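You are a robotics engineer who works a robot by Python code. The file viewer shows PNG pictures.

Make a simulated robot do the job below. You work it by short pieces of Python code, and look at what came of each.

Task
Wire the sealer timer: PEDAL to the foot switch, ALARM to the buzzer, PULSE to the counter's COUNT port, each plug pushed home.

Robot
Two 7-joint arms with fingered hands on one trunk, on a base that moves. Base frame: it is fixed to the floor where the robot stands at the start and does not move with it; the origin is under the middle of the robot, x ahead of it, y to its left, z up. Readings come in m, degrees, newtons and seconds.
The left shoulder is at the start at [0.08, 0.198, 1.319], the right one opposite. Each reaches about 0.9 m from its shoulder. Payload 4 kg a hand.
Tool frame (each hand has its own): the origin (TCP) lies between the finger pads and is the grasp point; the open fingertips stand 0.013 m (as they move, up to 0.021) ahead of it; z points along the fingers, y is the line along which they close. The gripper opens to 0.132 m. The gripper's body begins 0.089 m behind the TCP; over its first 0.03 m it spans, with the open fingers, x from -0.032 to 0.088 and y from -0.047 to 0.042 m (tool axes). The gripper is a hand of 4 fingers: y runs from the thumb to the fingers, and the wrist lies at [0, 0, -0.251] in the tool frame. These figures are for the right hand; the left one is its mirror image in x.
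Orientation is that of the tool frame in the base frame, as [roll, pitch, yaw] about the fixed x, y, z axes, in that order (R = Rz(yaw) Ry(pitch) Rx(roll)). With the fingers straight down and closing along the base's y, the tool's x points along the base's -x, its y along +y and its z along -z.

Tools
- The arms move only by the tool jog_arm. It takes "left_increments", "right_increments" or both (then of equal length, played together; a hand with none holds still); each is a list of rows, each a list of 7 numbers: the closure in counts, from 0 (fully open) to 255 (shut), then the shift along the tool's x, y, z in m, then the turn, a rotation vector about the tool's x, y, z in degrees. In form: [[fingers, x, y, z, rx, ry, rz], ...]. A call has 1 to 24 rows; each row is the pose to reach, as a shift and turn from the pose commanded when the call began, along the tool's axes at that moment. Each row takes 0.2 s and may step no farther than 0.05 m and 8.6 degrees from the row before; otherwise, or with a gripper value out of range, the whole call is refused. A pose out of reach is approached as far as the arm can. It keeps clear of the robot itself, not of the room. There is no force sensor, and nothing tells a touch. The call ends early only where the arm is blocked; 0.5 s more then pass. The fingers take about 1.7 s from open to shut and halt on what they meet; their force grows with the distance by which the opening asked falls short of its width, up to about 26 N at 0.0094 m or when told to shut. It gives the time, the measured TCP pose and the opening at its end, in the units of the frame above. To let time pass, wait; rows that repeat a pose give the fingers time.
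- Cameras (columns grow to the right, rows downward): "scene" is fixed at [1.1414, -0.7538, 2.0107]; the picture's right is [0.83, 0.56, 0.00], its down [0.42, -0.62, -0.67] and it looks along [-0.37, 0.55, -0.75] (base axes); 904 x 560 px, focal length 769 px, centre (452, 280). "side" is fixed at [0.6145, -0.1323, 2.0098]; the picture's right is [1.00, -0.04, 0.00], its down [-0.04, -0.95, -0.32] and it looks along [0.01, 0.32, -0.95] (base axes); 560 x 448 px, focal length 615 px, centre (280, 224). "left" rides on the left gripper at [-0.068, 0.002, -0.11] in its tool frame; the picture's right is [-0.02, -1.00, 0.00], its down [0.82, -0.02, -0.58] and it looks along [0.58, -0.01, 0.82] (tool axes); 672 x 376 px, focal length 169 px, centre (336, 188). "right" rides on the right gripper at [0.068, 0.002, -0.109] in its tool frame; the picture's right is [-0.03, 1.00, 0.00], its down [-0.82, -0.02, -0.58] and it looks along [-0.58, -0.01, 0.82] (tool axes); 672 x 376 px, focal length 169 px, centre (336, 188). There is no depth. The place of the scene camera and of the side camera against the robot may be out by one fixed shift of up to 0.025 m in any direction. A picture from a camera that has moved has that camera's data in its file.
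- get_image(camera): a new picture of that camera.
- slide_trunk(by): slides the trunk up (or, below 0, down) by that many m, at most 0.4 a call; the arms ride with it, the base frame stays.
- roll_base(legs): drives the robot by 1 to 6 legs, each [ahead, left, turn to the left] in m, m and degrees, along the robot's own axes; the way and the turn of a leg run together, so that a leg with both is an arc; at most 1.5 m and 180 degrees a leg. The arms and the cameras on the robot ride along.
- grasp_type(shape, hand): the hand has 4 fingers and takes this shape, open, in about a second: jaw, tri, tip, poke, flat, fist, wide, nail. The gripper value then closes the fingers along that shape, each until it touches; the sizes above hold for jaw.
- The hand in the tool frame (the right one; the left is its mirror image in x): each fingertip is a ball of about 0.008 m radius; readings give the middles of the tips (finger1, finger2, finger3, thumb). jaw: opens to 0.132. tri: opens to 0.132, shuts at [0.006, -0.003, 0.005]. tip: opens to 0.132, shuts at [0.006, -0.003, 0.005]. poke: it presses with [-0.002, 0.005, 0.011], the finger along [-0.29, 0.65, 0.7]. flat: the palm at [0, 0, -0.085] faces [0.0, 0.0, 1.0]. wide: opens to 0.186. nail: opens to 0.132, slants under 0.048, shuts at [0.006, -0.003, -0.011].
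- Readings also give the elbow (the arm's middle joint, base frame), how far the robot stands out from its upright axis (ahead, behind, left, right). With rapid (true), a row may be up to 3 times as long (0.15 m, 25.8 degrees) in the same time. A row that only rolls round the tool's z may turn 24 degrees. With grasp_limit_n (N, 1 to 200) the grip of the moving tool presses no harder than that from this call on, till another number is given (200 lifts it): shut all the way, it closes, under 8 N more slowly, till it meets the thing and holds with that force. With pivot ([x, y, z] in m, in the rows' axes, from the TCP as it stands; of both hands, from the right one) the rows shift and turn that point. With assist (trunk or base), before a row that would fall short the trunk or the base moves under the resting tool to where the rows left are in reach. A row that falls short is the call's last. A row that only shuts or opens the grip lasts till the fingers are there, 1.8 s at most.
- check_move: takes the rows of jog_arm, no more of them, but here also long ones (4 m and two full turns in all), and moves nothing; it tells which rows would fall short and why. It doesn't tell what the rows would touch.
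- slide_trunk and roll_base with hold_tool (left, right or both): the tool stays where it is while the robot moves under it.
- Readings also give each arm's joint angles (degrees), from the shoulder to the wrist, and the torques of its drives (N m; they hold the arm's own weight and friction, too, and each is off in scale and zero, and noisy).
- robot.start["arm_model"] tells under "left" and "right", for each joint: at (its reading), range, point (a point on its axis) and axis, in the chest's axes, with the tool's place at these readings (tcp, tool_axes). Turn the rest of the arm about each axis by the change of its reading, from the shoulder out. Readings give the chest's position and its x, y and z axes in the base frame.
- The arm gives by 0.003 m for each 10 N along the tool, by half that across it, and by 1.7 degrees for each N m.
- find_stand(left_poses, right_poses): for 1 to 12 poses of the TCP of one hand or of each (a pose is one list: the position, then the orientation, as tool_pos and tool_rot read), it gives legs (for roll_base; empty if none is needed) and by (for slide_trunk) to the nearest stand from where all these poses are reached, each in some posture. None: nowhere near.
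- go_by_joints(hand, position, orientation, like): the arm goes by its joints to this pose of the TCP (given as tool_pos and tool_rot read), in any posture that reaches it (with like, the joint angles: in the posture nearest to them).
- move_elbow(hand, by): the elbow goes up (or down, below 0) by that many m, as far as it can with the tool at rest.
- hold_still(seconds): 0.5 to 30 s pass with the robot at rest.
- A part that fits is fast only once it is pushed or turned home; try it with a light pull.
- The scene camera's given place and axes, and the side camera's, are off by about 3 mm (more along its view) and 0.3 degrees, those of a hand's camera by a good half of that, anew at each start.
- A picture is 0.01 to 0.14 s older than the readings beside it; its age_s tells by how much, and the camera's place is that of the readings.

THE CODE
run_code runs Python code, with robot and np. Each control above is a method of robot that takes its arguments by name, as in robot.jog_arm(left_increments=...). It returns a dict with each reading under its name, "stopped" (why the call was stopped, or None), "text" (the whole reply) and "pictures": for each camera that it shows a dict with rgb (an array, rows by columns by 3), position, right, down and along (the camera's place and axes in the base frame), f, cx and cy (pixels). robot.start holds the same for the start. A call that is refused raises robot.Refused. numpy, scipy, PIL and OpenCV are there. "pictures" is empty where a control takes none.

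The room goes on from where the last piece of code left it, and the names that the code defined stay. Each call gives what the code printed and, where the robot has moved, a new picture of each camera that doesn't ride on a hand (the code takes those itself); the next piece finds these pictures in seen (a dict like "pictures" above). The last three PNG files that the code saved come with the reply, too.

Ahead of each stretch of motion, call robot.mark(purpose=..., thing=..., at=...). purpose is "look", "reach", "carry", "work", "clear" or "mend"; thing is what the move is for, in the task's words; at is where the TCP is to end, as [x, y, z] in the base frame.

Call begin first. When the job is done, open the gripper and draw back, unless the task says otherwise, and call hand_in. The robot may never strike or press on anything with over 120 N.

Request:
begin()

```text
The code runs in /workdir/runs/start0.
time: 0.0
left_tool_pos: [0.3929, 0.3539, 0.9867]
left_tool_rot: [179.9, 0.0, 180.0]
left_grip_width: 0.132
left_shape: jaw
left_fingertips: [[-0.0178, 0.0749, 0.0055], [0.0183, 0.0735, 0.0046], [0.0174, -0.0737, 0.005], [-0.0185, -0.0738, 0.005]]
left_joint angles: [26.9, -36.8, 95.3, 59.5, 73.6, -163.3, 136.7]
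left_joint torques: [0.83, 7.84, 12.49, 5.68, -0.07, 0.04, 0.0]
left_elbow: [0.1339, 0.2275, 1.13]
right_tool_pos: [0.6282, -0.4852, 0.9843]
right_tool_rot: [-179.9, 0.0, 180.0]
right_grip_width: 0.1319
right_shape: jaw
right_fingertips: [[0.0188, 0.0736, 0.0048], [-0.0178, 0.0733, 0.0053], [-0.0181, -0.0736, 0.0045], [0.0178, -0.0736, 0.0043]]
right_joint angles: [27.8, 63.8, -5.4, 47.9, 129.7, 134.9, 11.9]
right_joint torques: [-0.39, 21.01, 12.41, 6.57, 0.05, -0.05, 0.05]
right_elbow: [0.3575, -0.3444, 1.1899]
trunk travel left (down, up): [-0.728, 0.112]
robot x, y, heading: [0.0019, 0.0026, 0.0]
stands out: [0.681, 0.275, 0.438, 0.568]
chest position: [0.0032, -0.0, 1.3196]
chest axes: [[1.0, 0.0, -0.0025], [0.0, 1.0, 0.0007], [0.0025, -0.0007, 1.0]]
at 0 s; pictures: scene, side
```

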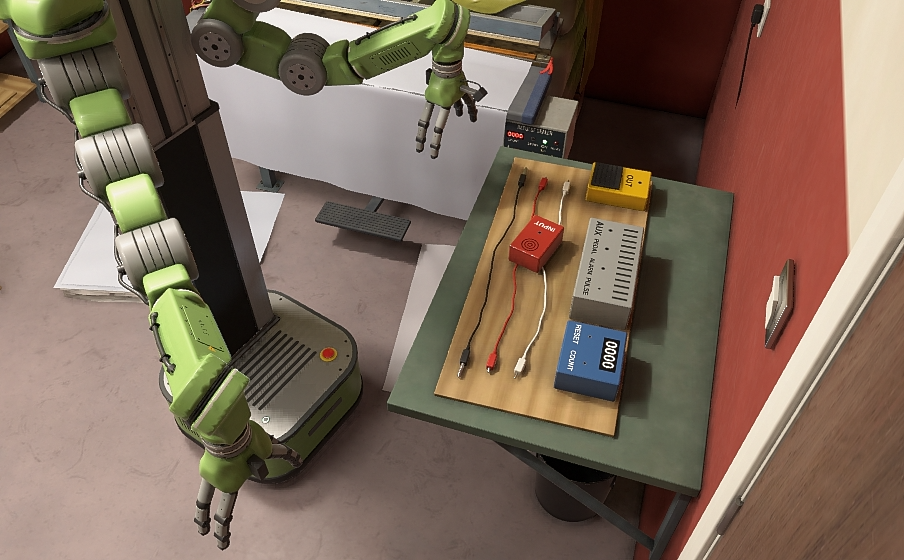

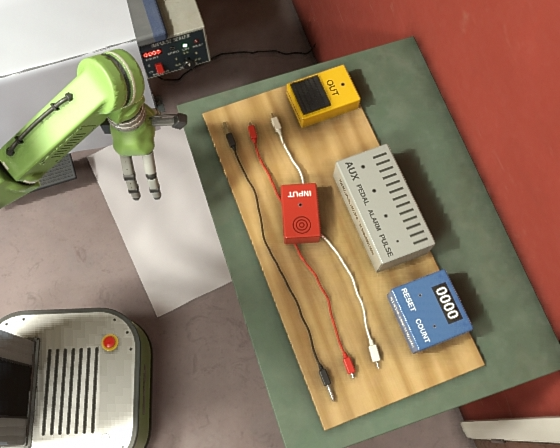

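```python
from PIL import Image
import cv2, json
S=robot.start
print(S.keys())
print(S['arm_model'])
for k,p in S['pictures'].items():
    print(k,{a:b for a,b in p.items() if a!='rgb'})
def crop(p,box,s,name):
    im=Image.fromarray(np.asarray(p['rgb']).astype(np.uint8)).crop(box)
    im=im.resize((int(im.width*s),int(im.height*s)),Image.BICUBIC); im.save(name)
crop(S['pictures']['scene'],(420,140,680,450),4,'a.png')
crop(S['pictures']['side'],(190,50,500,440),3.5,'b.png')
```

```text
dict_keys(['stopped', 'text', 'time', 'left_tool_pos', 'left_tool_rot', 'left_grip_width', 'left_shape', 'left_fingertips', 'left_joint angles', 'left_joint torques', 'left_elbow', 'right_tool_pos', 'right_tool_rot', 'right_grip_width', 'right_shape', 'right_fingertips', 'right_joint angles', 'right_joint torques', 'right_elbow', 'trunk travel left (down, up)', 'robot x, y, heading', 'stands out', 'chest position', 'chest axes', 'pictures', 'arm_model'])
{'left': {'at': [26.89, -36.83, 95.34, 59.53, 73.61, -163.26, 136.69], 'range': [[-107.0, 107.0], [-66.0, 124.0], [-26.0, 95.0], [2.0, 147.0], [-164.0, 164.0], [-164.0, 164.0], [-172.0, 172.0]], 'point': [[0.0764, 0.1985, 0.1003], [0.0767, 0.1984, 0.0002], [-0.0128, 0.1528, -0.1344], [0.1319, 0.226, -0.1911], [0.2238, 0.2727, -0.1768], [0.3869, 0.3556, -0.0789], [0.3872, 0.3556, -0.1489]], 'axis': [[-0.0025, 0.0007, 1.0], [0.4523, -0.8919, 0.0017], [0.4523, -0.8919, 0.0017], [0.4523, -0.8919, 0.0017], [-0.786, -0.3995, -0.4718], [-0.6327, -0.5939, 0.4969], [-0.0047, -0.0005, 1.0]], 'slides': [False, False, False, False, False, False, False], 'tcp': [0.3881, 0.3557, -0.3303], 'tool_axes': [[-1.0, 0.0005, -0.0047], [0.0005, 1.0, 0.0005], [0.0047, 0.0005, -1.0]]}, 'right': {'at': [27.77, 63.81, -5.43, 47.92, 129.74, 134.91, 11.93], 'range':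 [[-107.0, 107.0], [-66.0, 124.0], [-26.0, 95.0], [2.0, 147.0], [-164.0, 164.0], [-164.0, 164.0], [-172.0, 172.0]], 'point': [[0.0764, -0.1966, 0.1005], [0.0767, -0.1967, 0.0005], [0.2102, -0.2669, -0.0733], [0.3536, -0.3424, -0.1302], [0.4455, -0.3908, -0.1371], [0.6215, -0.4836, -0.0784], [0.6218, -0.4836, -0.1484]], 'axis': [[0.0025, -0.0007, -1.0], [-0.466, -0.8848, -0.0006], [-0.466, -0.8848, -0.0006], [-0.466, -0.8848, -0.0006], [0.8485, -0.4471, 0.2831], [0.8493, 0.1787, -0.4967], [0.0042, -0.0007, -1.0]], 'slides': [False, False, False, False, False, False, False], 'tcp': [0.6226, -0.4837, -0.3297], 'tool_axes': [[-1.0, 0.0, -0.0042], [0.0, 1.0, -0.0007], [0.0042, -0.0007, -1.0]]}}
scene {'position': array([ 1.1414, -0.7538,  2.0107]), 'right': array([0.8301, 0.5576, 0.    ]), 'down': array([ 0.4164, -0.6199, -0.6651]), 'along': array([-0.3708,  0.5521, -0.7467]), 'f': 769.3, 'cx': 452.0, 'cy': 280.0, 'age_s': 0.033}
right {'position': array([ 0.5598, -0.4834,  1.0957]), 'right': array([0.0258, 0.9997, 0.0016]), 'down': array([ 0.816 , -0.022 ,  0.5776]), 'along': array([ 0.5774, -0.0136, -0.8163]), 'f': 168.8, 'cx': 336.0, 'cy': 188.0, 'age_s': 0.035}
left {'position': array([0.4628, 0.3561, 1.097 ]), 'right': array([ 0.0251, -0.9997, -0.0016]), 'down': array([-0.8153, -0.0214,  0.5787]), 'along': array([-0.5786, -0.0132, -0.8156]), 'f': 168.8, 'cx': 336.0, 'cy': 188.0, 'age_s': 0.028}
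side {'position': array([ 0.6145, -0.1323,  2.0098]), 'right': array([ 0.9993, -0.0371,  0.    ]), 'down': array([-0.0353, -0.9484, -0.3152]), 'along': array([ 0.0117,  0.315 , -0.949 ]), 'f': 615.4, 'cx': 280.0, 'cy': 224.0, 'age_s': 0.031}
at 0 s; pictures: a.png, b.png
```

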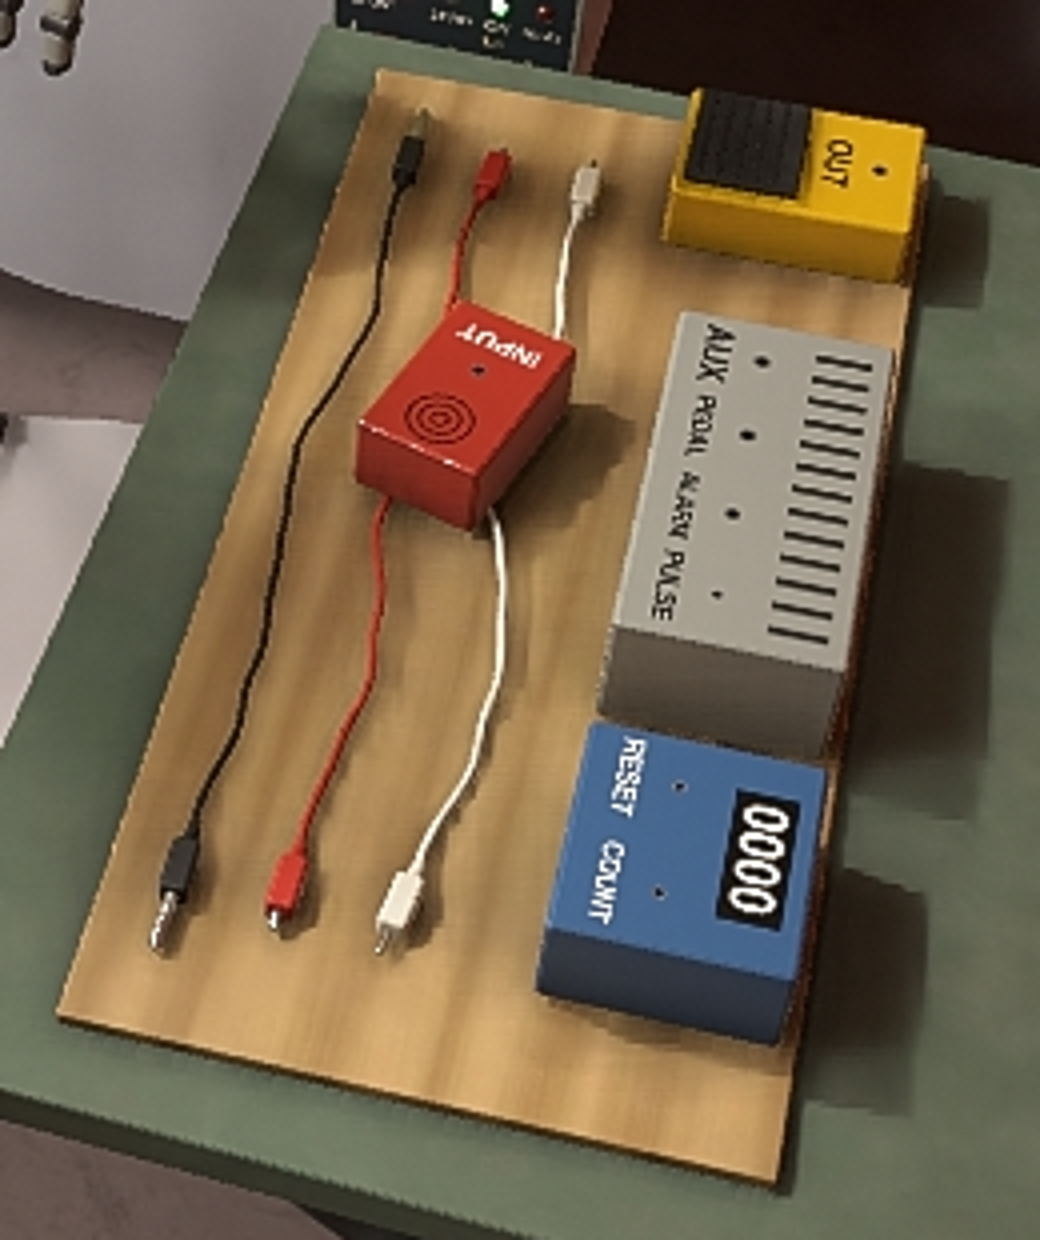

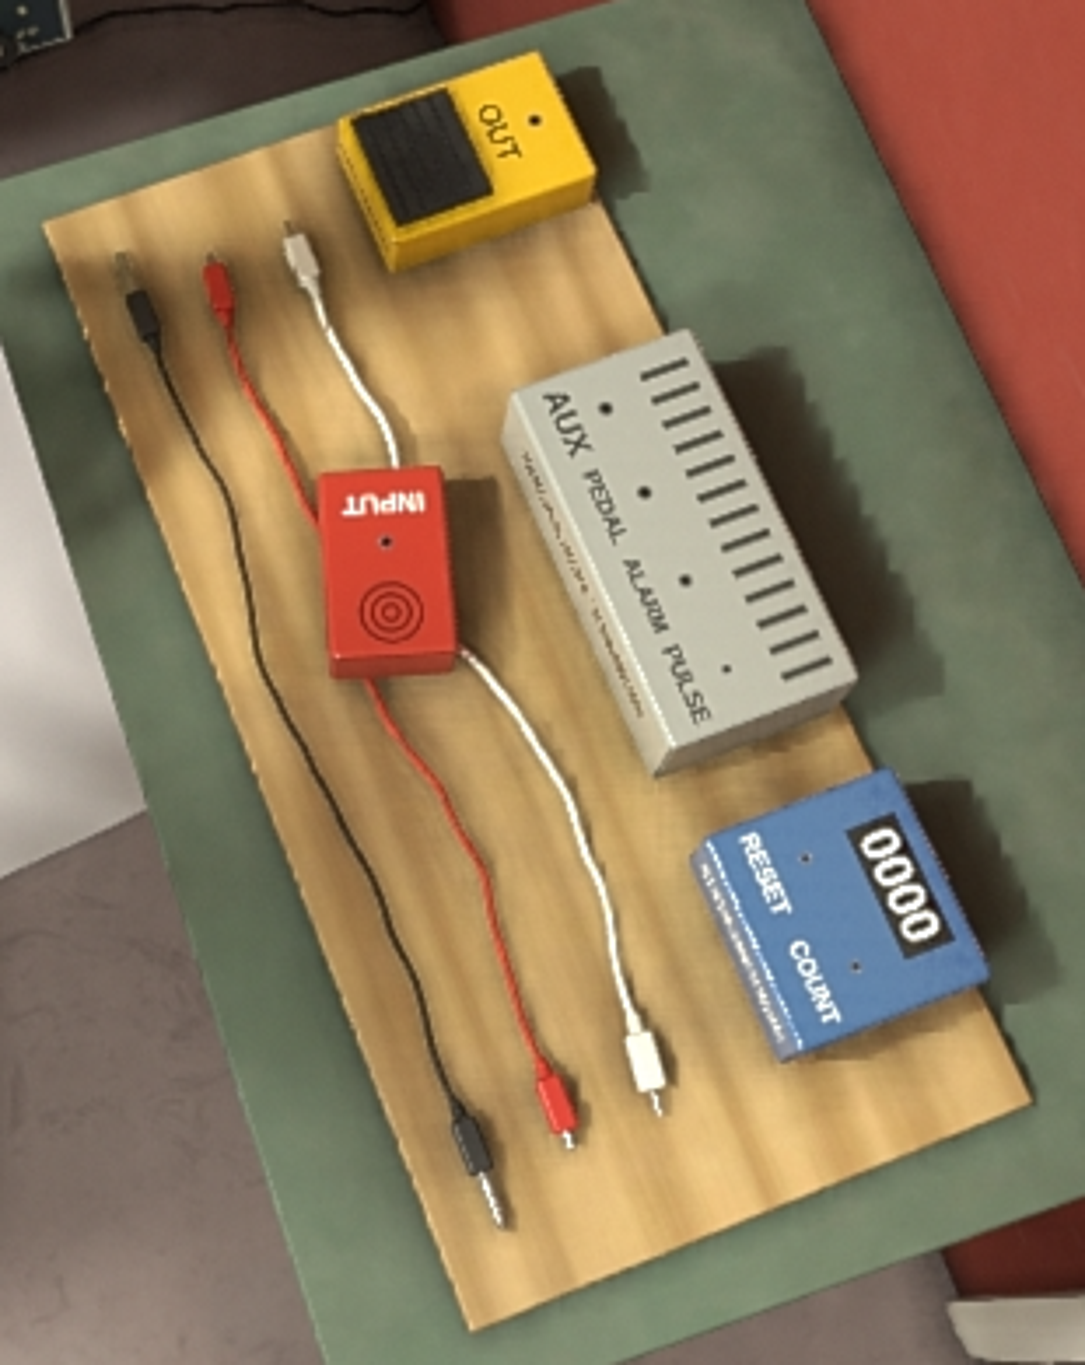

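```python
import time
P0=S['pictures']
def ray(p,u,v):
    d=np.array(p['along'])+np.array(p['right'])*(u-p['cx'])/p['f']+np.array(p['down'])*(v-p['cy'])/p['f']
    return np.array(p['position']),d/np.linalg.norm(d)
def tri(obs):
    A=np.zeros((3,3));b=np.zeros(3);R=[]
    for p,u,v in obs:
        o,d=ray(p,u,v);M=np.eye(3)-np.outer(d,d);A+=M;b+=M@o;R.append((o,M))
    x=np.linalg.solve(A,b)
    return x,[float(np.linalg.norm(M@(x-o))) for o,M in R]
def proj(p,X):
    d=np.array(X)-p['position'];z=d@p['along']
    return np.array([p['cx']+p['f']*(d@p['right'])/z,p['cy']+p['f']*(d@p['down'])/z])
def onz(p,u,v,z):
    o,d=ray(p,u,v);return o+d*(z-o[2])/d[2]
pts={'aux':((762,361),(605,408)),'pedal':((748,435),(644,492)),'alarm':((732,513),(685,580)),'pulse':((717,594),(726,668)),
'out':((879,170),(534,120)),'input':((478,370),(385,541)),'reset':((679,787),(806,858)),'count':((659,891),(855,966)),
'b_nl':((377,70),(44,222)),'b_nr':((58,1014),(472,1329)),'b_fr':((778,1182),(1031,1101)),
'blkR':((179,868),(471,1143)),'blkRtip':((156,948),(504,1226)),'redR':((286,887),(556,1102)),'redRtip':((275,932),(571,1146)),'whtR':((400,899),(646,1062)),'whtRtip':((379,952),(660,1114)),
'blkL':((408,160),(142,315)),'blkLtip':((425,110),(120,254)),'redL':((492,174),(218,286)),'whtL':((585,188),(302,258)),'whtLtip':((594,160),(289,222)),
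'bz1':((461,300),(320,474)),'bz2':((576,342),(441,466)),'bz3':((476,476),(457,652)),'bz4':((358,421),(331,660)),
't1':((682,311),(513,394)),'t2':((893,347),(688,329)),'t3':((843,671),(858,677)),'t4':((615,624),(672,750)),
'c1':((594,722),(706,840)),'c2':((826,768),(888,769)),'c3':((793,979),(990,968)),'c4':((542,929),(803,1047)),
'f1':((695,90),(340,118)),'f2':((924,126),(538,52)),'f3':((906,231),(596,172)),'f4':((670,191),(392,240))}
W={}
for k,(a,b) in pts.items():
    x,e=tri([(P0['scene'],420+a[0]/4,140+a[1]/4),(P0['side'],190+b[0]/3.5,50+b[1]/3.5)])
    W[k]=x;print(k,np.round(x,4),np.round(e,4))
crop(P0['left'],(0,0,672,376),2,'a.png');crop(P0['right'],(0,0,672,376),2,'b.png')
crop(P0['scene'],(150,340,330,560),5,'c.png')
```

```text
aux [0.7912 0.3384 0.9236] [0. 0.]
pedal [0.8083 0.2884 0.9232] [0.0001 0.0001]
alarm [0.8255 0.2369 0.9237] [0.0004 0.0004]
pulse [0.8427 0.1873 0.9228] [0.0006 0.0006]
out [0.769  0.537  0.8951] [0.0005 0.0005]
input [0.6676 0.2724 0.9035] [0.0004 0.0004]
reset [0.8768 0.0871 0.9081] [0.0011 0.0011]
count [0.8958 0.0305 0.9085] [0.0009 0.0009]
b_nl [0.4748 0.5012 0.8556] [0.0005 0.0005]
b_nr [ 0.6929 -0.1387  0.8529] [0.0018 0.0018]
b_fr [ 0.9954 -0.0352  0.8492] [0.001 0.001]
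blkR [ 0.6973 -0.0473  0.862 ] [0.0018 0.0018]
blkRtip [ 0.712 -0.089  0.86 ] [0.0016 0.0016]
redR [ 0.7431 -0.0279  0.8604] [0.0018 0.0018]
redRtip [ 0.7502 -0.0498  0.8562] [0.0011 0.0011]
whtR [ 0.7913 -0.0094  0.867 ] [0.0011 0.0011]
whtRtip [ 0.7969 -0.036   0.8616] [0.0015 0.0015]
blkL [0.5339 0.4342 0.8628] [0.0001 0.0001]
blkLtip [0.5218 0.4729 0.8666] [0.0004 0.0004]
redL [0.5787 0.4519 0.8615] [0.0002 0.0002]
whtL [0.6291 0.467  0.8648] [0. 0.]
whtLtip [0.6221 0.4911 0.8647] [0.0001 0.0001]
bz1 [0.6338 0.314  0.9018] [0.0001 0.0001]
bz2 [0.7007 0.3141 0.9074] [0.0001 0.0001]
bz3 [0.7033 0.2076 0.9029] [0.0004 0.0004]
bz4 [0.6358 0.2055 0.9048] [0.0002 0.0002]
t1 [0.7413 0.3486 0.9236] [0. 0.]
t2 [0.8413 0.3847 0.9231] [0.0002 0.0002]
t3 [0.9117 0.18   0.9204] [0.0012 0.0012]
t4 [0.8109 0.1446 0.9217] [0. 0.]
c1 [0.8266 0.0992 0.907 ] [0.0004 0.0004]
c2 [0.9262 0.1338 0.9071] [0. 0.]
c3 [0.9649 0.0266 0.903 ] [0.0026 0.0026]
c4 [ 0.8637 -0.0106  0.9038] [0.0037 0.0037]
f1 [0.6545 0.5425 0.8948] [0.0002 0.0002]
f2 [0.7746 0.5822 0.897 ] [0.0008 0.0008]
f3 [0.8023 0.5005 0.895 ] [0.0003 0.0003]
f4 [0.681  0.4622 0.8918] [0.0003 0.0003]
at 0 s; pictures: a.png, b.png, c.png
```

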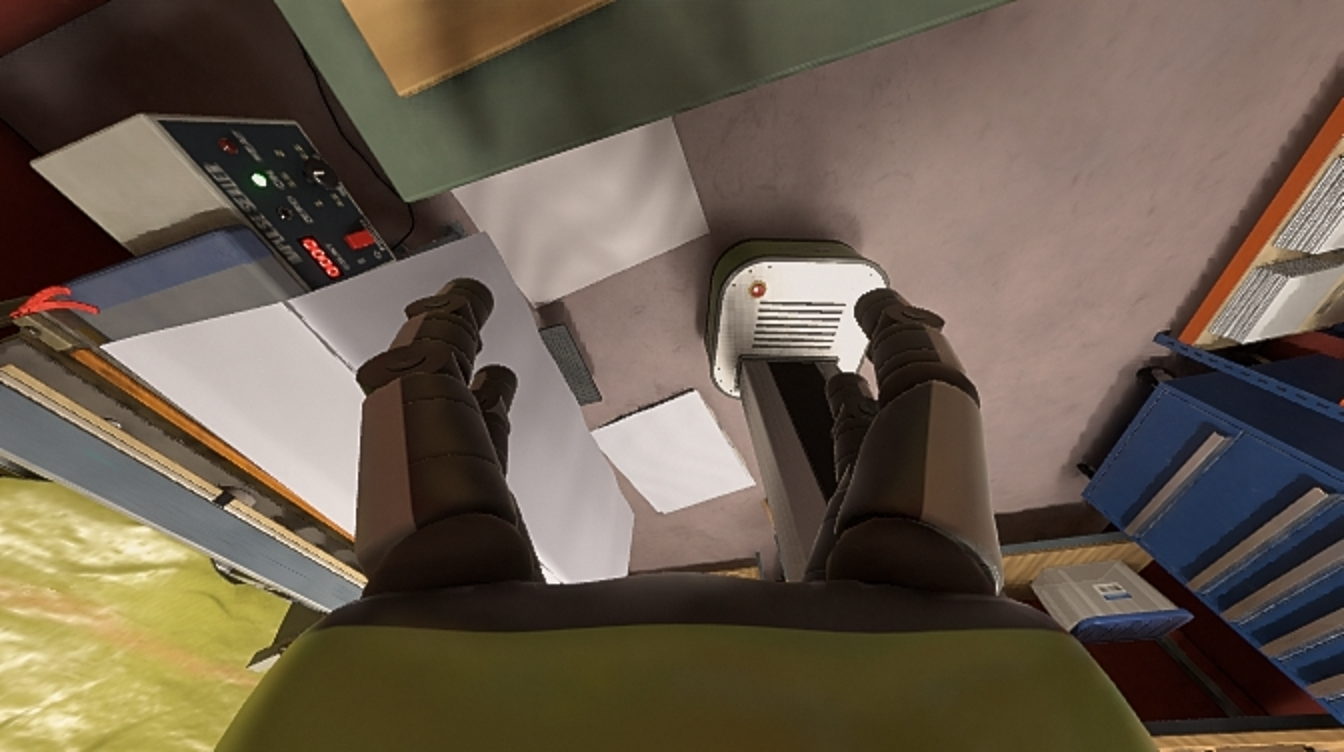

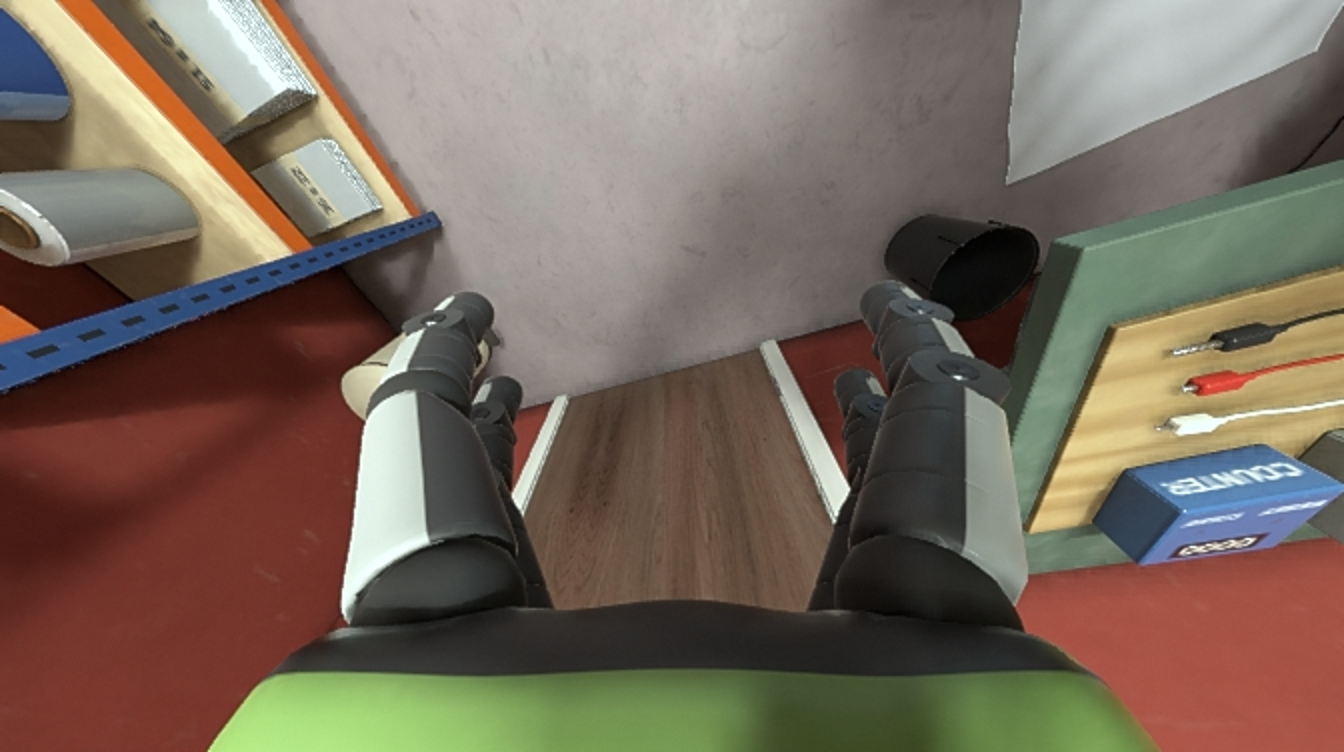

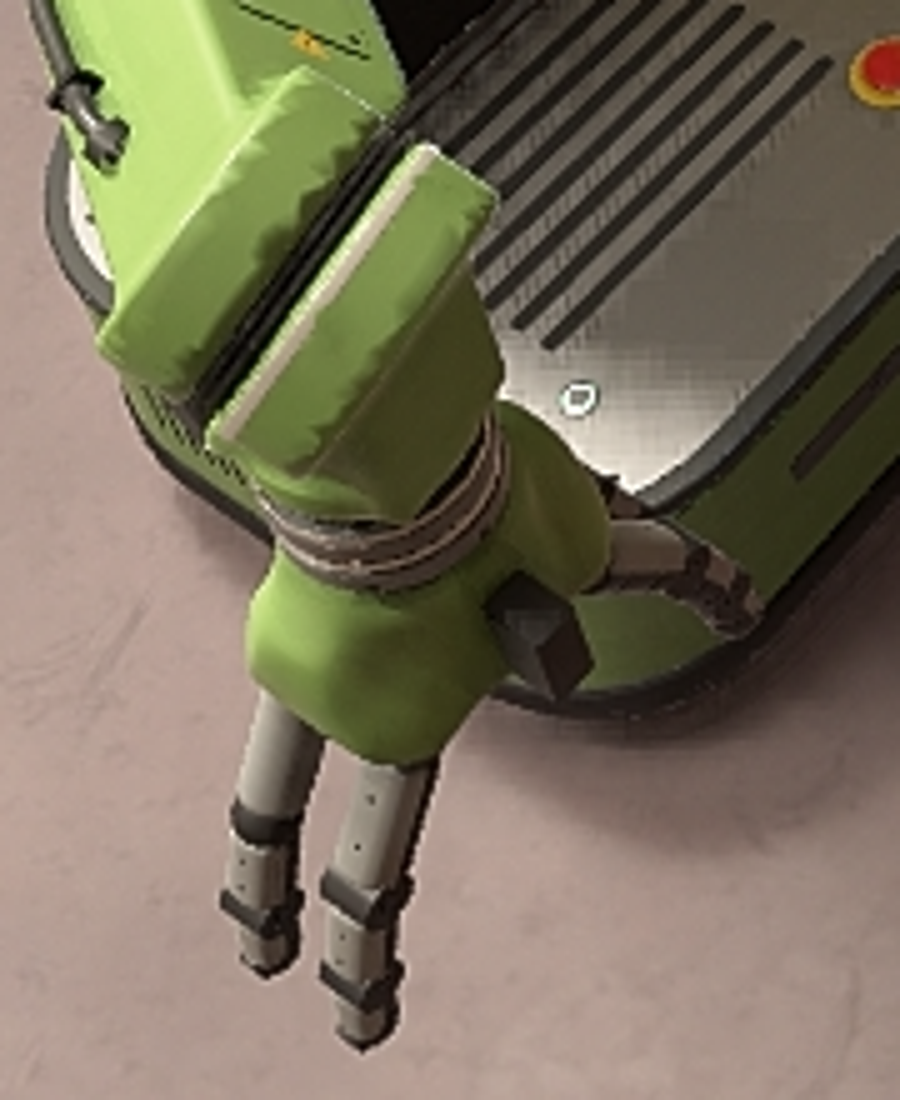

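```python
from scipy.spatial.transform import Rotation as Rot
from PIL import ImageDraw
def RM(rpy): return Rot.from_euler('xyz',rpy,degrees=True).as_matrix()
def zoom(p,c,r,s,marks=(),rs=Image.BICUBIC):
    if np.isscalar(r): r=(r,r)
    x0,y0=int(round(c[0]-r[0])),int(round(c[1]-r[1]))
    im=Image.fromarray(np.asarray(p['rgb']).astype(np.uint8)).crop((x0,y0,x0+2*r[0],y0+2*r[1])).resize((2*r[0]*s,2*r[1]*s),rs)
    d=ImageDraw.Draw(im)
    for m in marks:
        x,y=(m[0]-x0)*s,(m[1]-y0)*s
        d.line([x-4,y,x+4,y],fill=(0,255,255));d.line([x,y-4,x,y+4],fill=(0,255,255))
    d.text((2,2),f"{x0},{y0} x{s}",fill=(255,255,0))
    return im
def sheet(ims,name,cols=2):
    w=max(i.width for i in ims);h=max(i.height for i in ims);rows=(len(ims)+cols-1)//cols
    o=Image.new('RGB',(w*cols,h*rows))
    for k,i in enumerate(ims): o.paste(i,((k%cols)*w,(k//cols)*h))
    o.save(name)
def tips(r,h): return np.array(r[h+'_tool_pos'])+np.array(r[h+'_fingertips'])@RM(r[h+'_tool_rot']).T
sc,sd=P0['scene'],P0['side']
tl,tr=tips(S,'left'),tips(S,'right')
sheet([zoom(sc,(450,110),55,6,[proj(sc,t) for t in tl]+[proj(sc,P0['left']['position'])]),zoom(sd,(145,150),55,6,[proj(sd,t) for t in tl]+[proj(sd,P0['left']['position'])]),zoom(sc,(250,500),55,6,[proj(sc,t) for t in tr])],'a.png')
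sheet([zoom(sc,(492,362),(45,28),8),zoom(sd,(352,372),(45,33),8),zoom(sc,(545,183),(45,28),8),zoom(sd,(252,133),(45,28),8),zoom(P0['right'],(612,190),(45,33),8)],'b.png')
sheet([zoom(sd,(378,205),(40,50),8),zoom(sd,(330,95),(40,50),8),zoom(sd,(305,215),(40,50),8),zoom(sd,(425,310),(40,50),8)],'c.png')
```

```text
at 0 s; pictures: a.png, b.png, c.png
```

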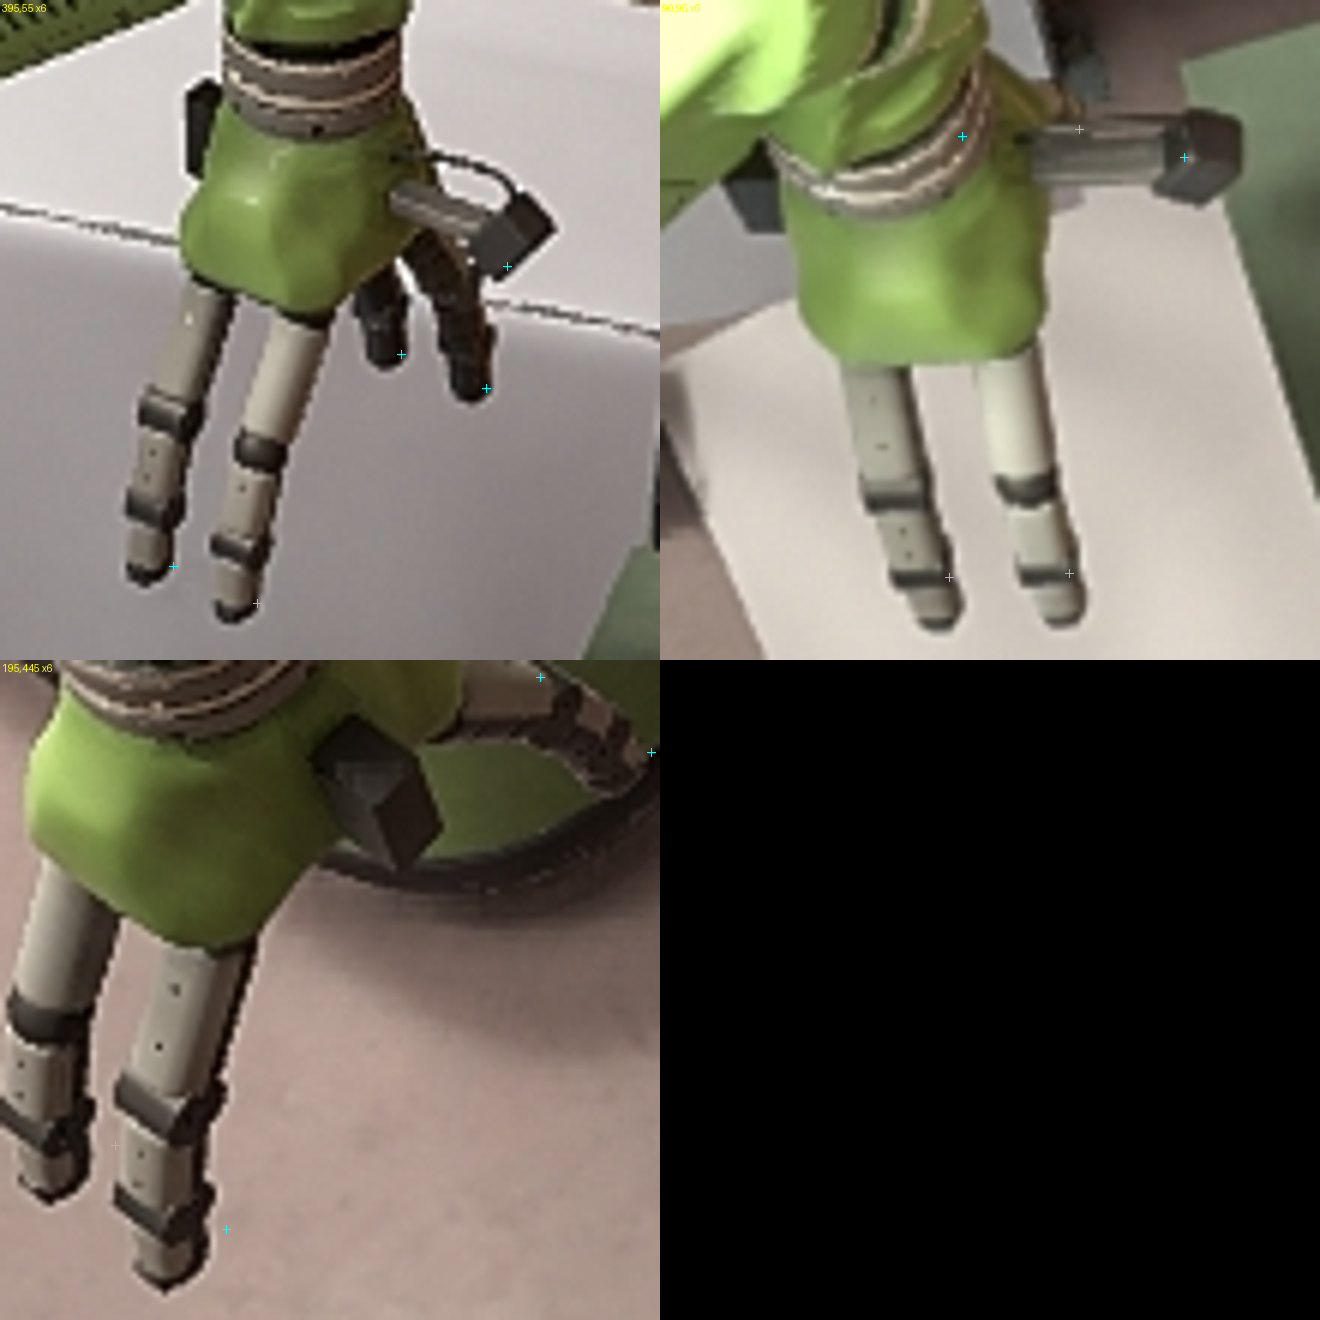

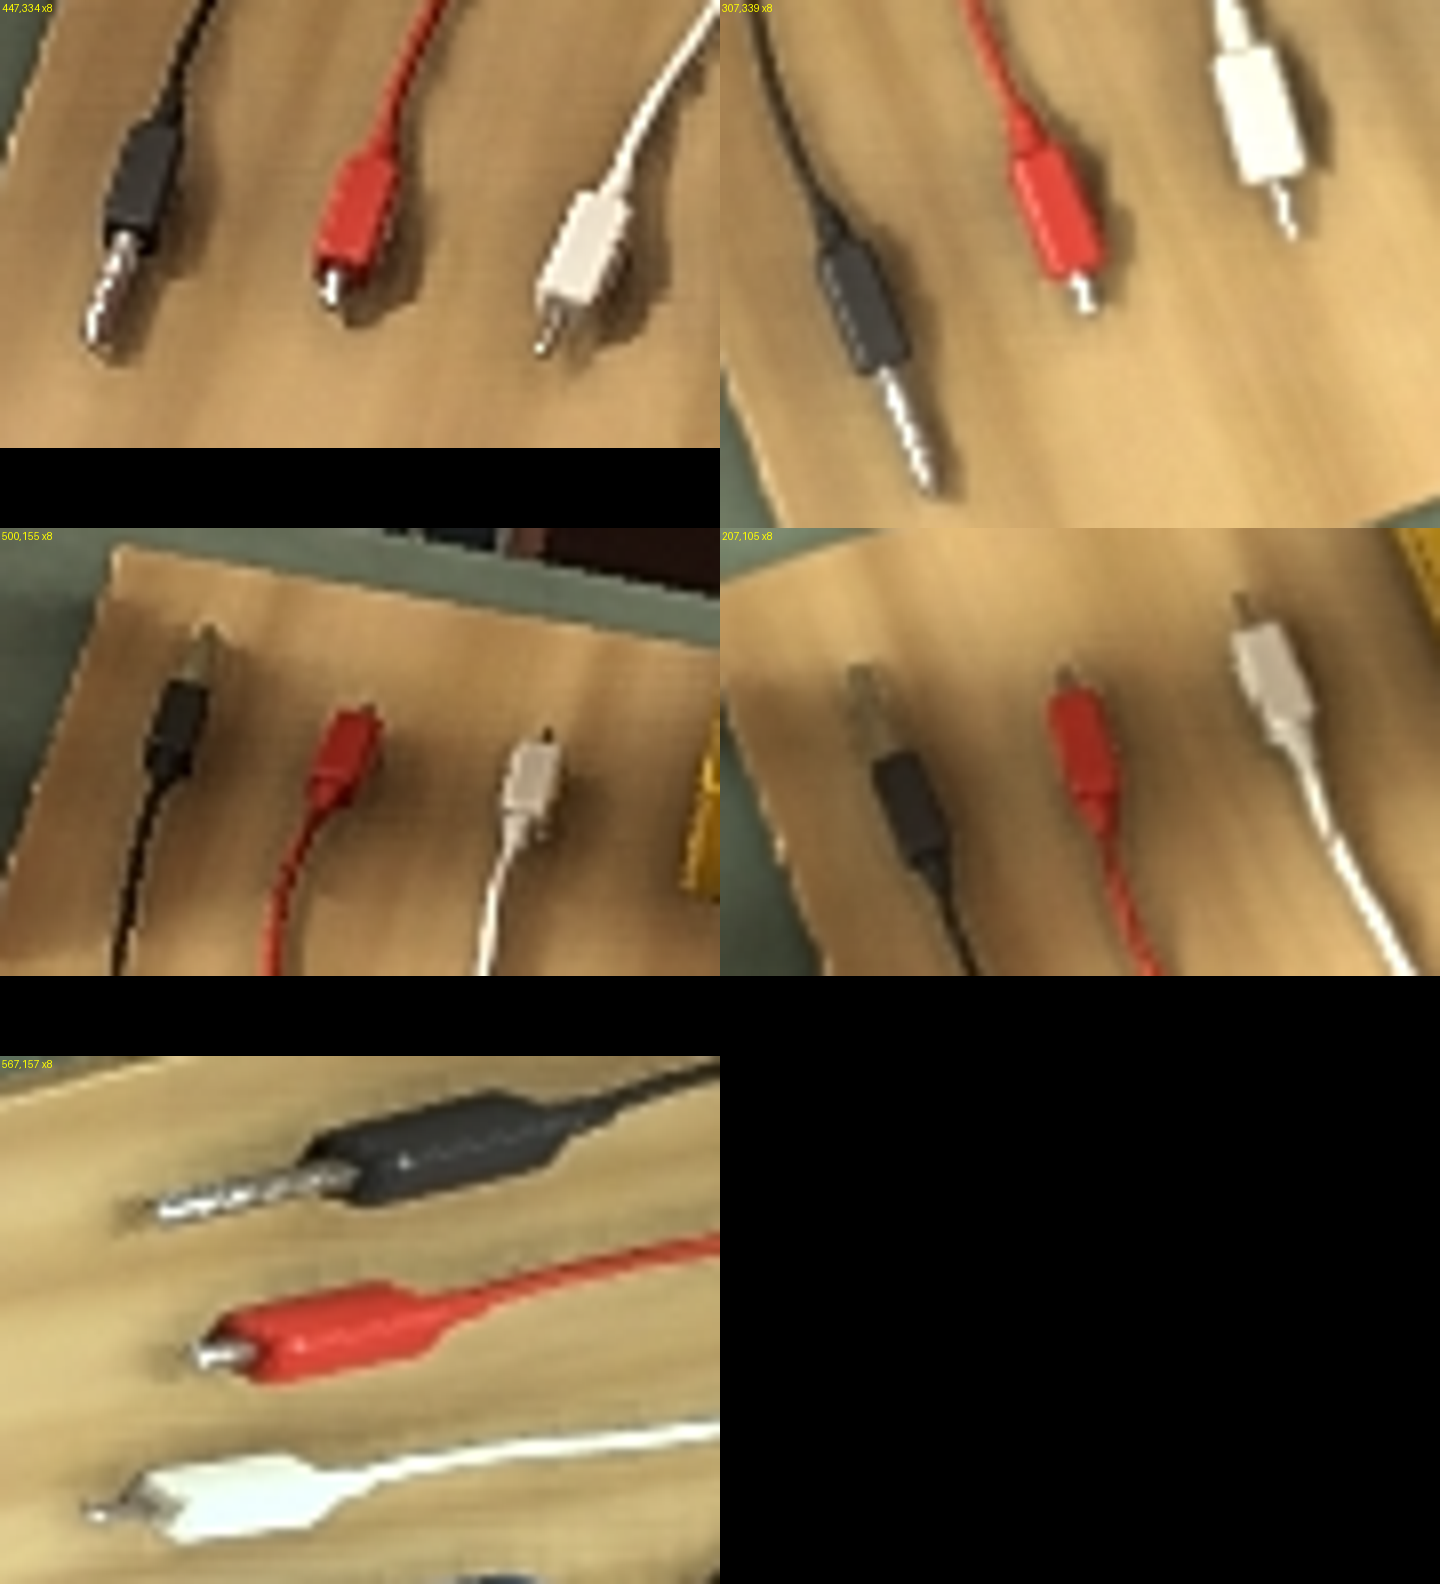

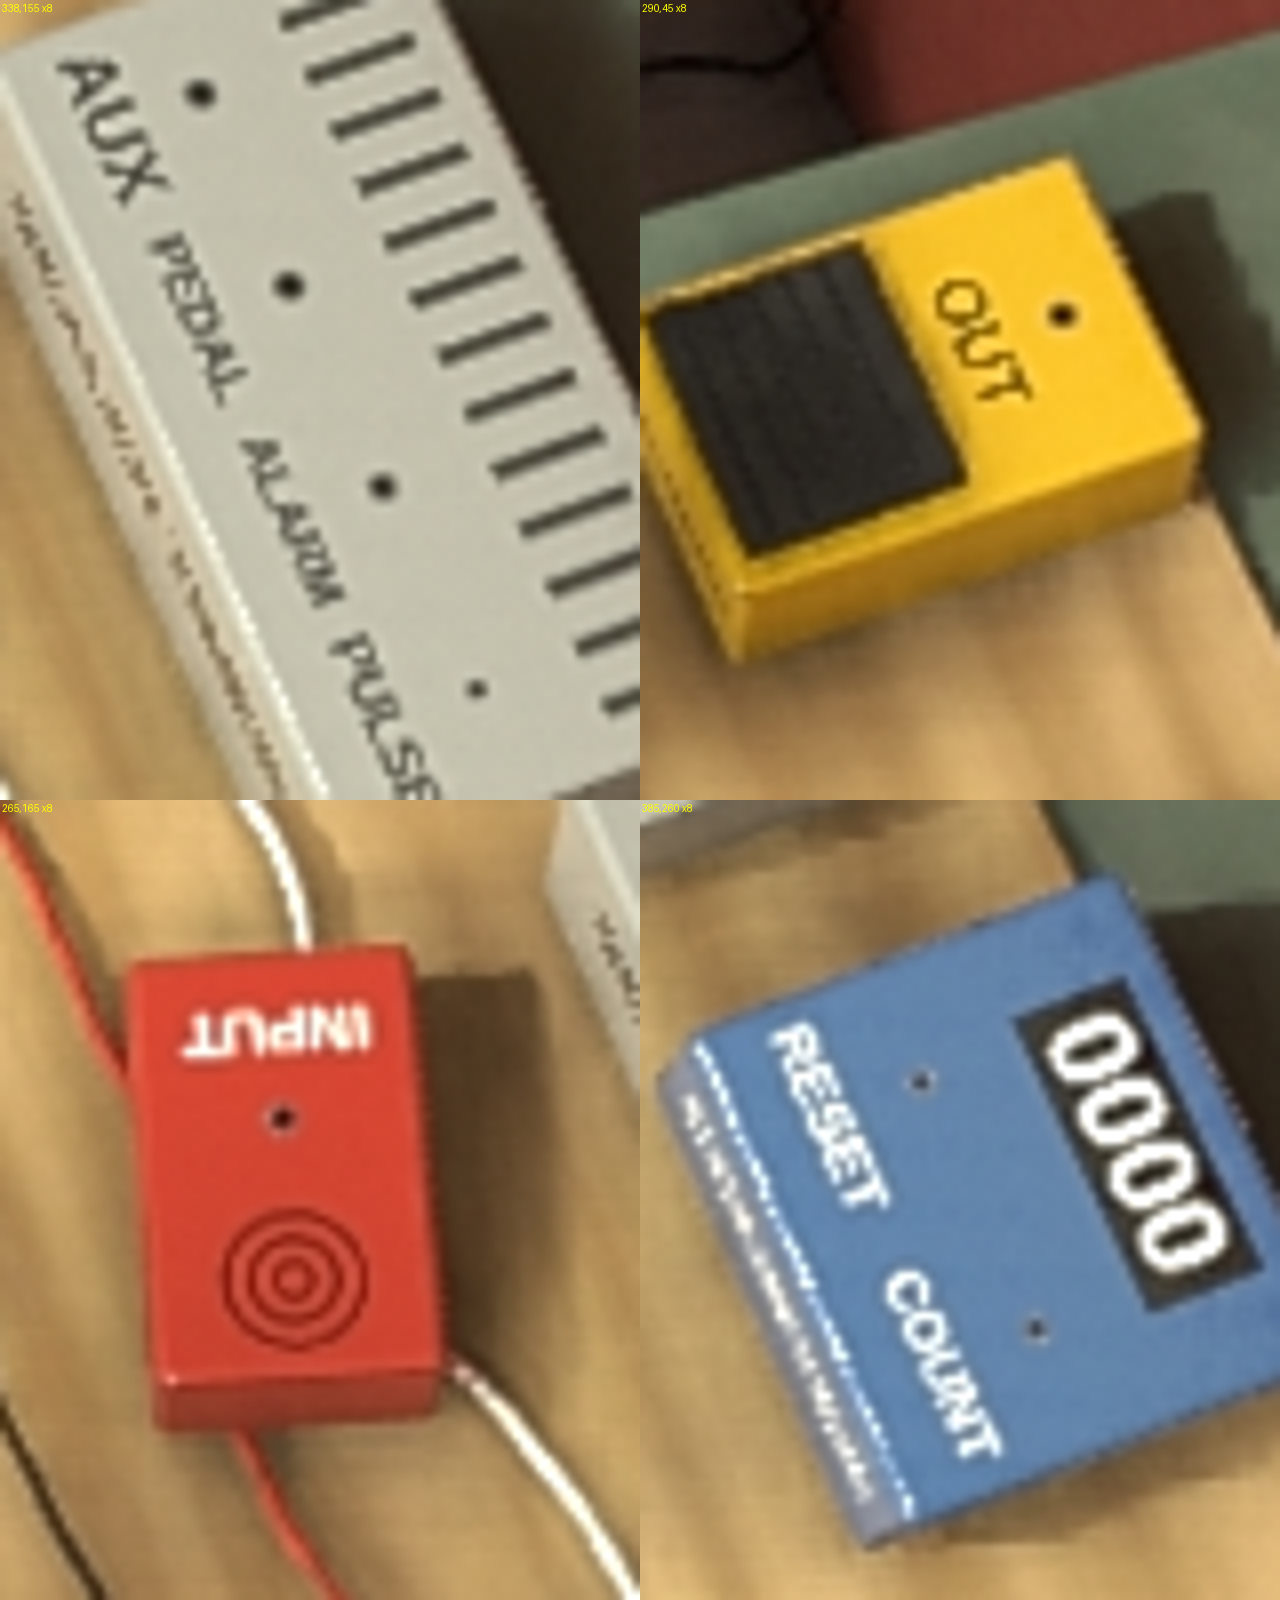

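```python
from scipy.optimize import least_squares
def adj(p,sh,dp=np.zeros(3),dr=np.zeros(3)):
    q=dict(p);R=Rot.from_rotvec(dr).as_matrix()
    q['position']=np.array(p['position'])+sh+dp
    for k in('right','down','along'): q[k]=R@np.array(p[k])
    return q
# fingertip observations (pixels)
print([np.round(proj(sc,t),1) for t in tl],[np.round(proj(sd,t),1) for t in tl],[np.round(proj(sc,t),1) for t in tr])
known=[('scene',tl[0],(395+470/6,55+380/6)),('scene',tl[1],(395+384/6,55+345/6)),('scene',tl[2],(395+148/6,55+561/6)),('scene',tl[3],(395+235/6,55+596/6)),
('side',tl[2],(90+(938-660)/6,95+606/6)),('side',tl[3],(90+(1063-660)/6,95+601/6)),
('scene',tr[3],(195+53/6,445+(1170-660)/6)),('scene',tr[2],(195+168/6,445+(1258-660)/6)),('scene',tr[1],(195+612/6,445+(768-660)/6))]
ties={k:[('scene',420+a[0]/4,140+a[1]/4),('side',190+b[0]/3.5,50+b[1]/3.5)] for k,(a,b) in pts.items() if k in('aux','pedal','alarm','pulse','out','input','reset','count','b_nl','b_nr','b_fr','blkRtip','redRtip','whtRtip')}
ties['b_nl'].append(('left',402/2,96/2));ties['b_nr'].append(('right',1113/2,327/2));ties['b_fr'].append(('right',1029/2,531/2))
ties['blkRtip'].append(('right',567+150/8,157+(1215-1056)/8));ties['redRtip'].append(('right',567+192/8,157+(1357-1056)/8));ties['whtRtip'].append(('right',567+85/8,157+(1513-1056)/8))
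names=list(ties)
def cams(x):
    return {'scene':adj(sc,x[0:3],x[3:6],x[6:9]),'side':adj(sd,x[0:3],x[9:12],x[12:15]),'left':adj(P0['left'],0,x[15:18],x[18:21]),'right':adj(P0['right'],0,x[21:24],x[24:27])}
def res(x):
    C=cams(x);r=[]
    for c,X,uv in known: r+=list((proj(C[c],X)-uv)/0.8)
    for i,k in enumerate(names):
        for c,u,v in ties[k]: r+=list((proj(C[c],x[27+3*i:30+3*i])-(u,v))/0.5)
    r+=list(x[0:3]/0.02)+list(x[3:6]/0.003)+list(x[6:9]/0.005)+list(x[9:12]/0.003)+list(x[12:15]/0.005)+list(x[15:18]/0.0015)+list(x[18:21]/0.004)+list(x[21:24]/0.0015)+list(x[24:27]/0.004)
    return np.array(r)
x0=np.concatenate([np.zeros(27)]+[W[k] for k in names])
so=least_squares(res,x0);x=so.x;print(np.round(x[:27],4),np.sqrt(np.mean(so.fun**2)))
C0=cams(x)
for k,(a,b) in pts.items():
    X,e=tri([(C0['scene'],420+a[0]/4,140+a[1]/4),(C0['side'],190+b[0]/3.5,50+b[1]/3.5)])
    W[k]=X;print(k,np.round(X,4),np.round(e,4))
for nm,(u,v) in {'paper1':(88,153),'paper2':(160,316),'paper3':(230,286),'base_fl':(148,320),'base_f':(152,400)}.items(): print(nm,np.round(onz(C0['side'],u,v,0 if 'paper' in nm else 0.2),3))
for nm,(u,v) in {'tabl':(177,105),'tabm':(285,445),'tabfl':(413,38)}.items(): print(nm,np.round(onz(C0['side'],u,v,W['b_nl'][2]-0.008),3))
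```

```text
[array([476. , 119.7]), array([462. , 114.1]), array([423.9, 149.5]), array([437.9, 155.6])] [array([159.9, 116.6]), array([140.4, 117.7]), array([138.2, 191.3]), array([158.3, 190.6])] [array([285.1, 447.9]), array([303.5, 460.4]), array([232.8, 540. ]), array([214.2, 526. ])]
[-0.0018  0.0135 -0.0053 -0.0008  0.0012 -0.0018 -0.0003 -0.0048  0.0019
  0.0008 -0.0009  0.0017 -0.003  -0.0017 -0.002  -0.0005  0.0002  0.0001
  0.0005  0.0008  0.0005 -0.0005 -0.0006 -0.001  -0.0048  0.0019 -0.0014] 0.4872836163406341
aux [0.793  0.3475 0.919 ] [0.0002 0.0002]
pedal [0.8101 0.2975 0.9187] [0.0002 0.0002]
alarm [0.8273 0.246  0.9195] [0. 0.]
pulse [0.8445 0.1965 0.9189] [0. 0.]
out [0.7709 0.5453 0.8906] [0.0003 0.0003]
input [0.6696 0.2824 0.8972] [0. 0.]
reset [0.8786 0.0963 0.9047] [0.0003 0.0003]
count [0.8976 0.0397 0.9054] [0. 0.]
b_nl [0.4766 0.5121 0.847 ] [0.0006 0.0006]
b_nr [ 0.6952 -0.1286  0.848 ] [0.0002 0.0002]
b_fr [ 0.9969 -0.0261  0.8478] [0.0002 0.0002]
blkR [ 0.6995 -0.0373  0.8568] [0.0005 0.0005]
blkRtip [ 0.7143 -0.079   0.8551] [0.0001 0.0001]
redR [ 0.7453 -0.0181  0.8557] [0.0005 0.0005]
redRtip [ 0.7524 -0.04    0.8518] [0.0002 0.0002]
whtR [7.934e-01 2.000e-04 8.629e-01] [0.0001 0.0001]
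whtRtip [ 0.799  -0.0263  0.8577] [0.0002 0.0002]
blkL [0.5358 0.4448 0.855 ] [0.0002 0.0002]
blkLtip [0.5237 0.4835 0.8587] [0.0004 0.0004]
redL [0.5808 0.4621 0.8544] [0.0001 0.0001]
whtL [0.6312 0.4767 0.8583] [0.0001 0.0001]
whtLtip [0.6242 0.5008 0.8582] [0.0002 0.0002]
bz1 [0.6357 0.3241 0.8951] [0.0001 0.0001]
bz2 [0.7027 0.3238 0.9017] [0.0003 0.0003]
bz3 [0.7053 0.2175 0.8972] [0.0001 0.0001]
bz4 [0.6378 0.2158 0.8982] [0.0008 0.0008]
t1 [0.7432 0.358  0.9183] [0.0001 0.0001]
t2 [0.843  0.3933 0.9192] [0.0003 0.0003]
t3 [0.9133 0.1889 0.9173] [0.0007 0.0007]
t4 [0.8128 0.1541 0.9173] [0.0007 0.0007]
c1 [0.8285 0.1086 0.903 ] [0.0004 0.0004]
c2 [0.9278 0.1427 0.9043] [0.0007 0.0007]
c3 [0.9664 0.0356 0.9008] [0.0016 0.0016]
c4 [ 0.8656 -0.0011  0.9005] [0.0026 0.0026]
f1 [0.6565 0.5518 0.8888] [0. 0.]
f2 [0.7765 0.5902 0.8927] [0.0006 0.0006]
f3 [0.8042 0.5088 0.8909] [0.0003 0.0003]
f4 [0.6831 0.4716 0.886 ] [0.0004 0.0004]
paper1 [-0.031  0.832  0.   ]
paper2 [0.238 0.238 0.   ]
paper3 [0.468 0.329 0.   ]
base_fl [0.241 0.192 0.2  ]
base_f [ 0.258 -0.035  0.2  ]
tabl [0.422 0.539 0.839]
tabm [ 0.623 -0.152  0.839]
tabfl [0.942 0.686 0.839]
at 0 s; pictures: none, as the robot has not moved
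```

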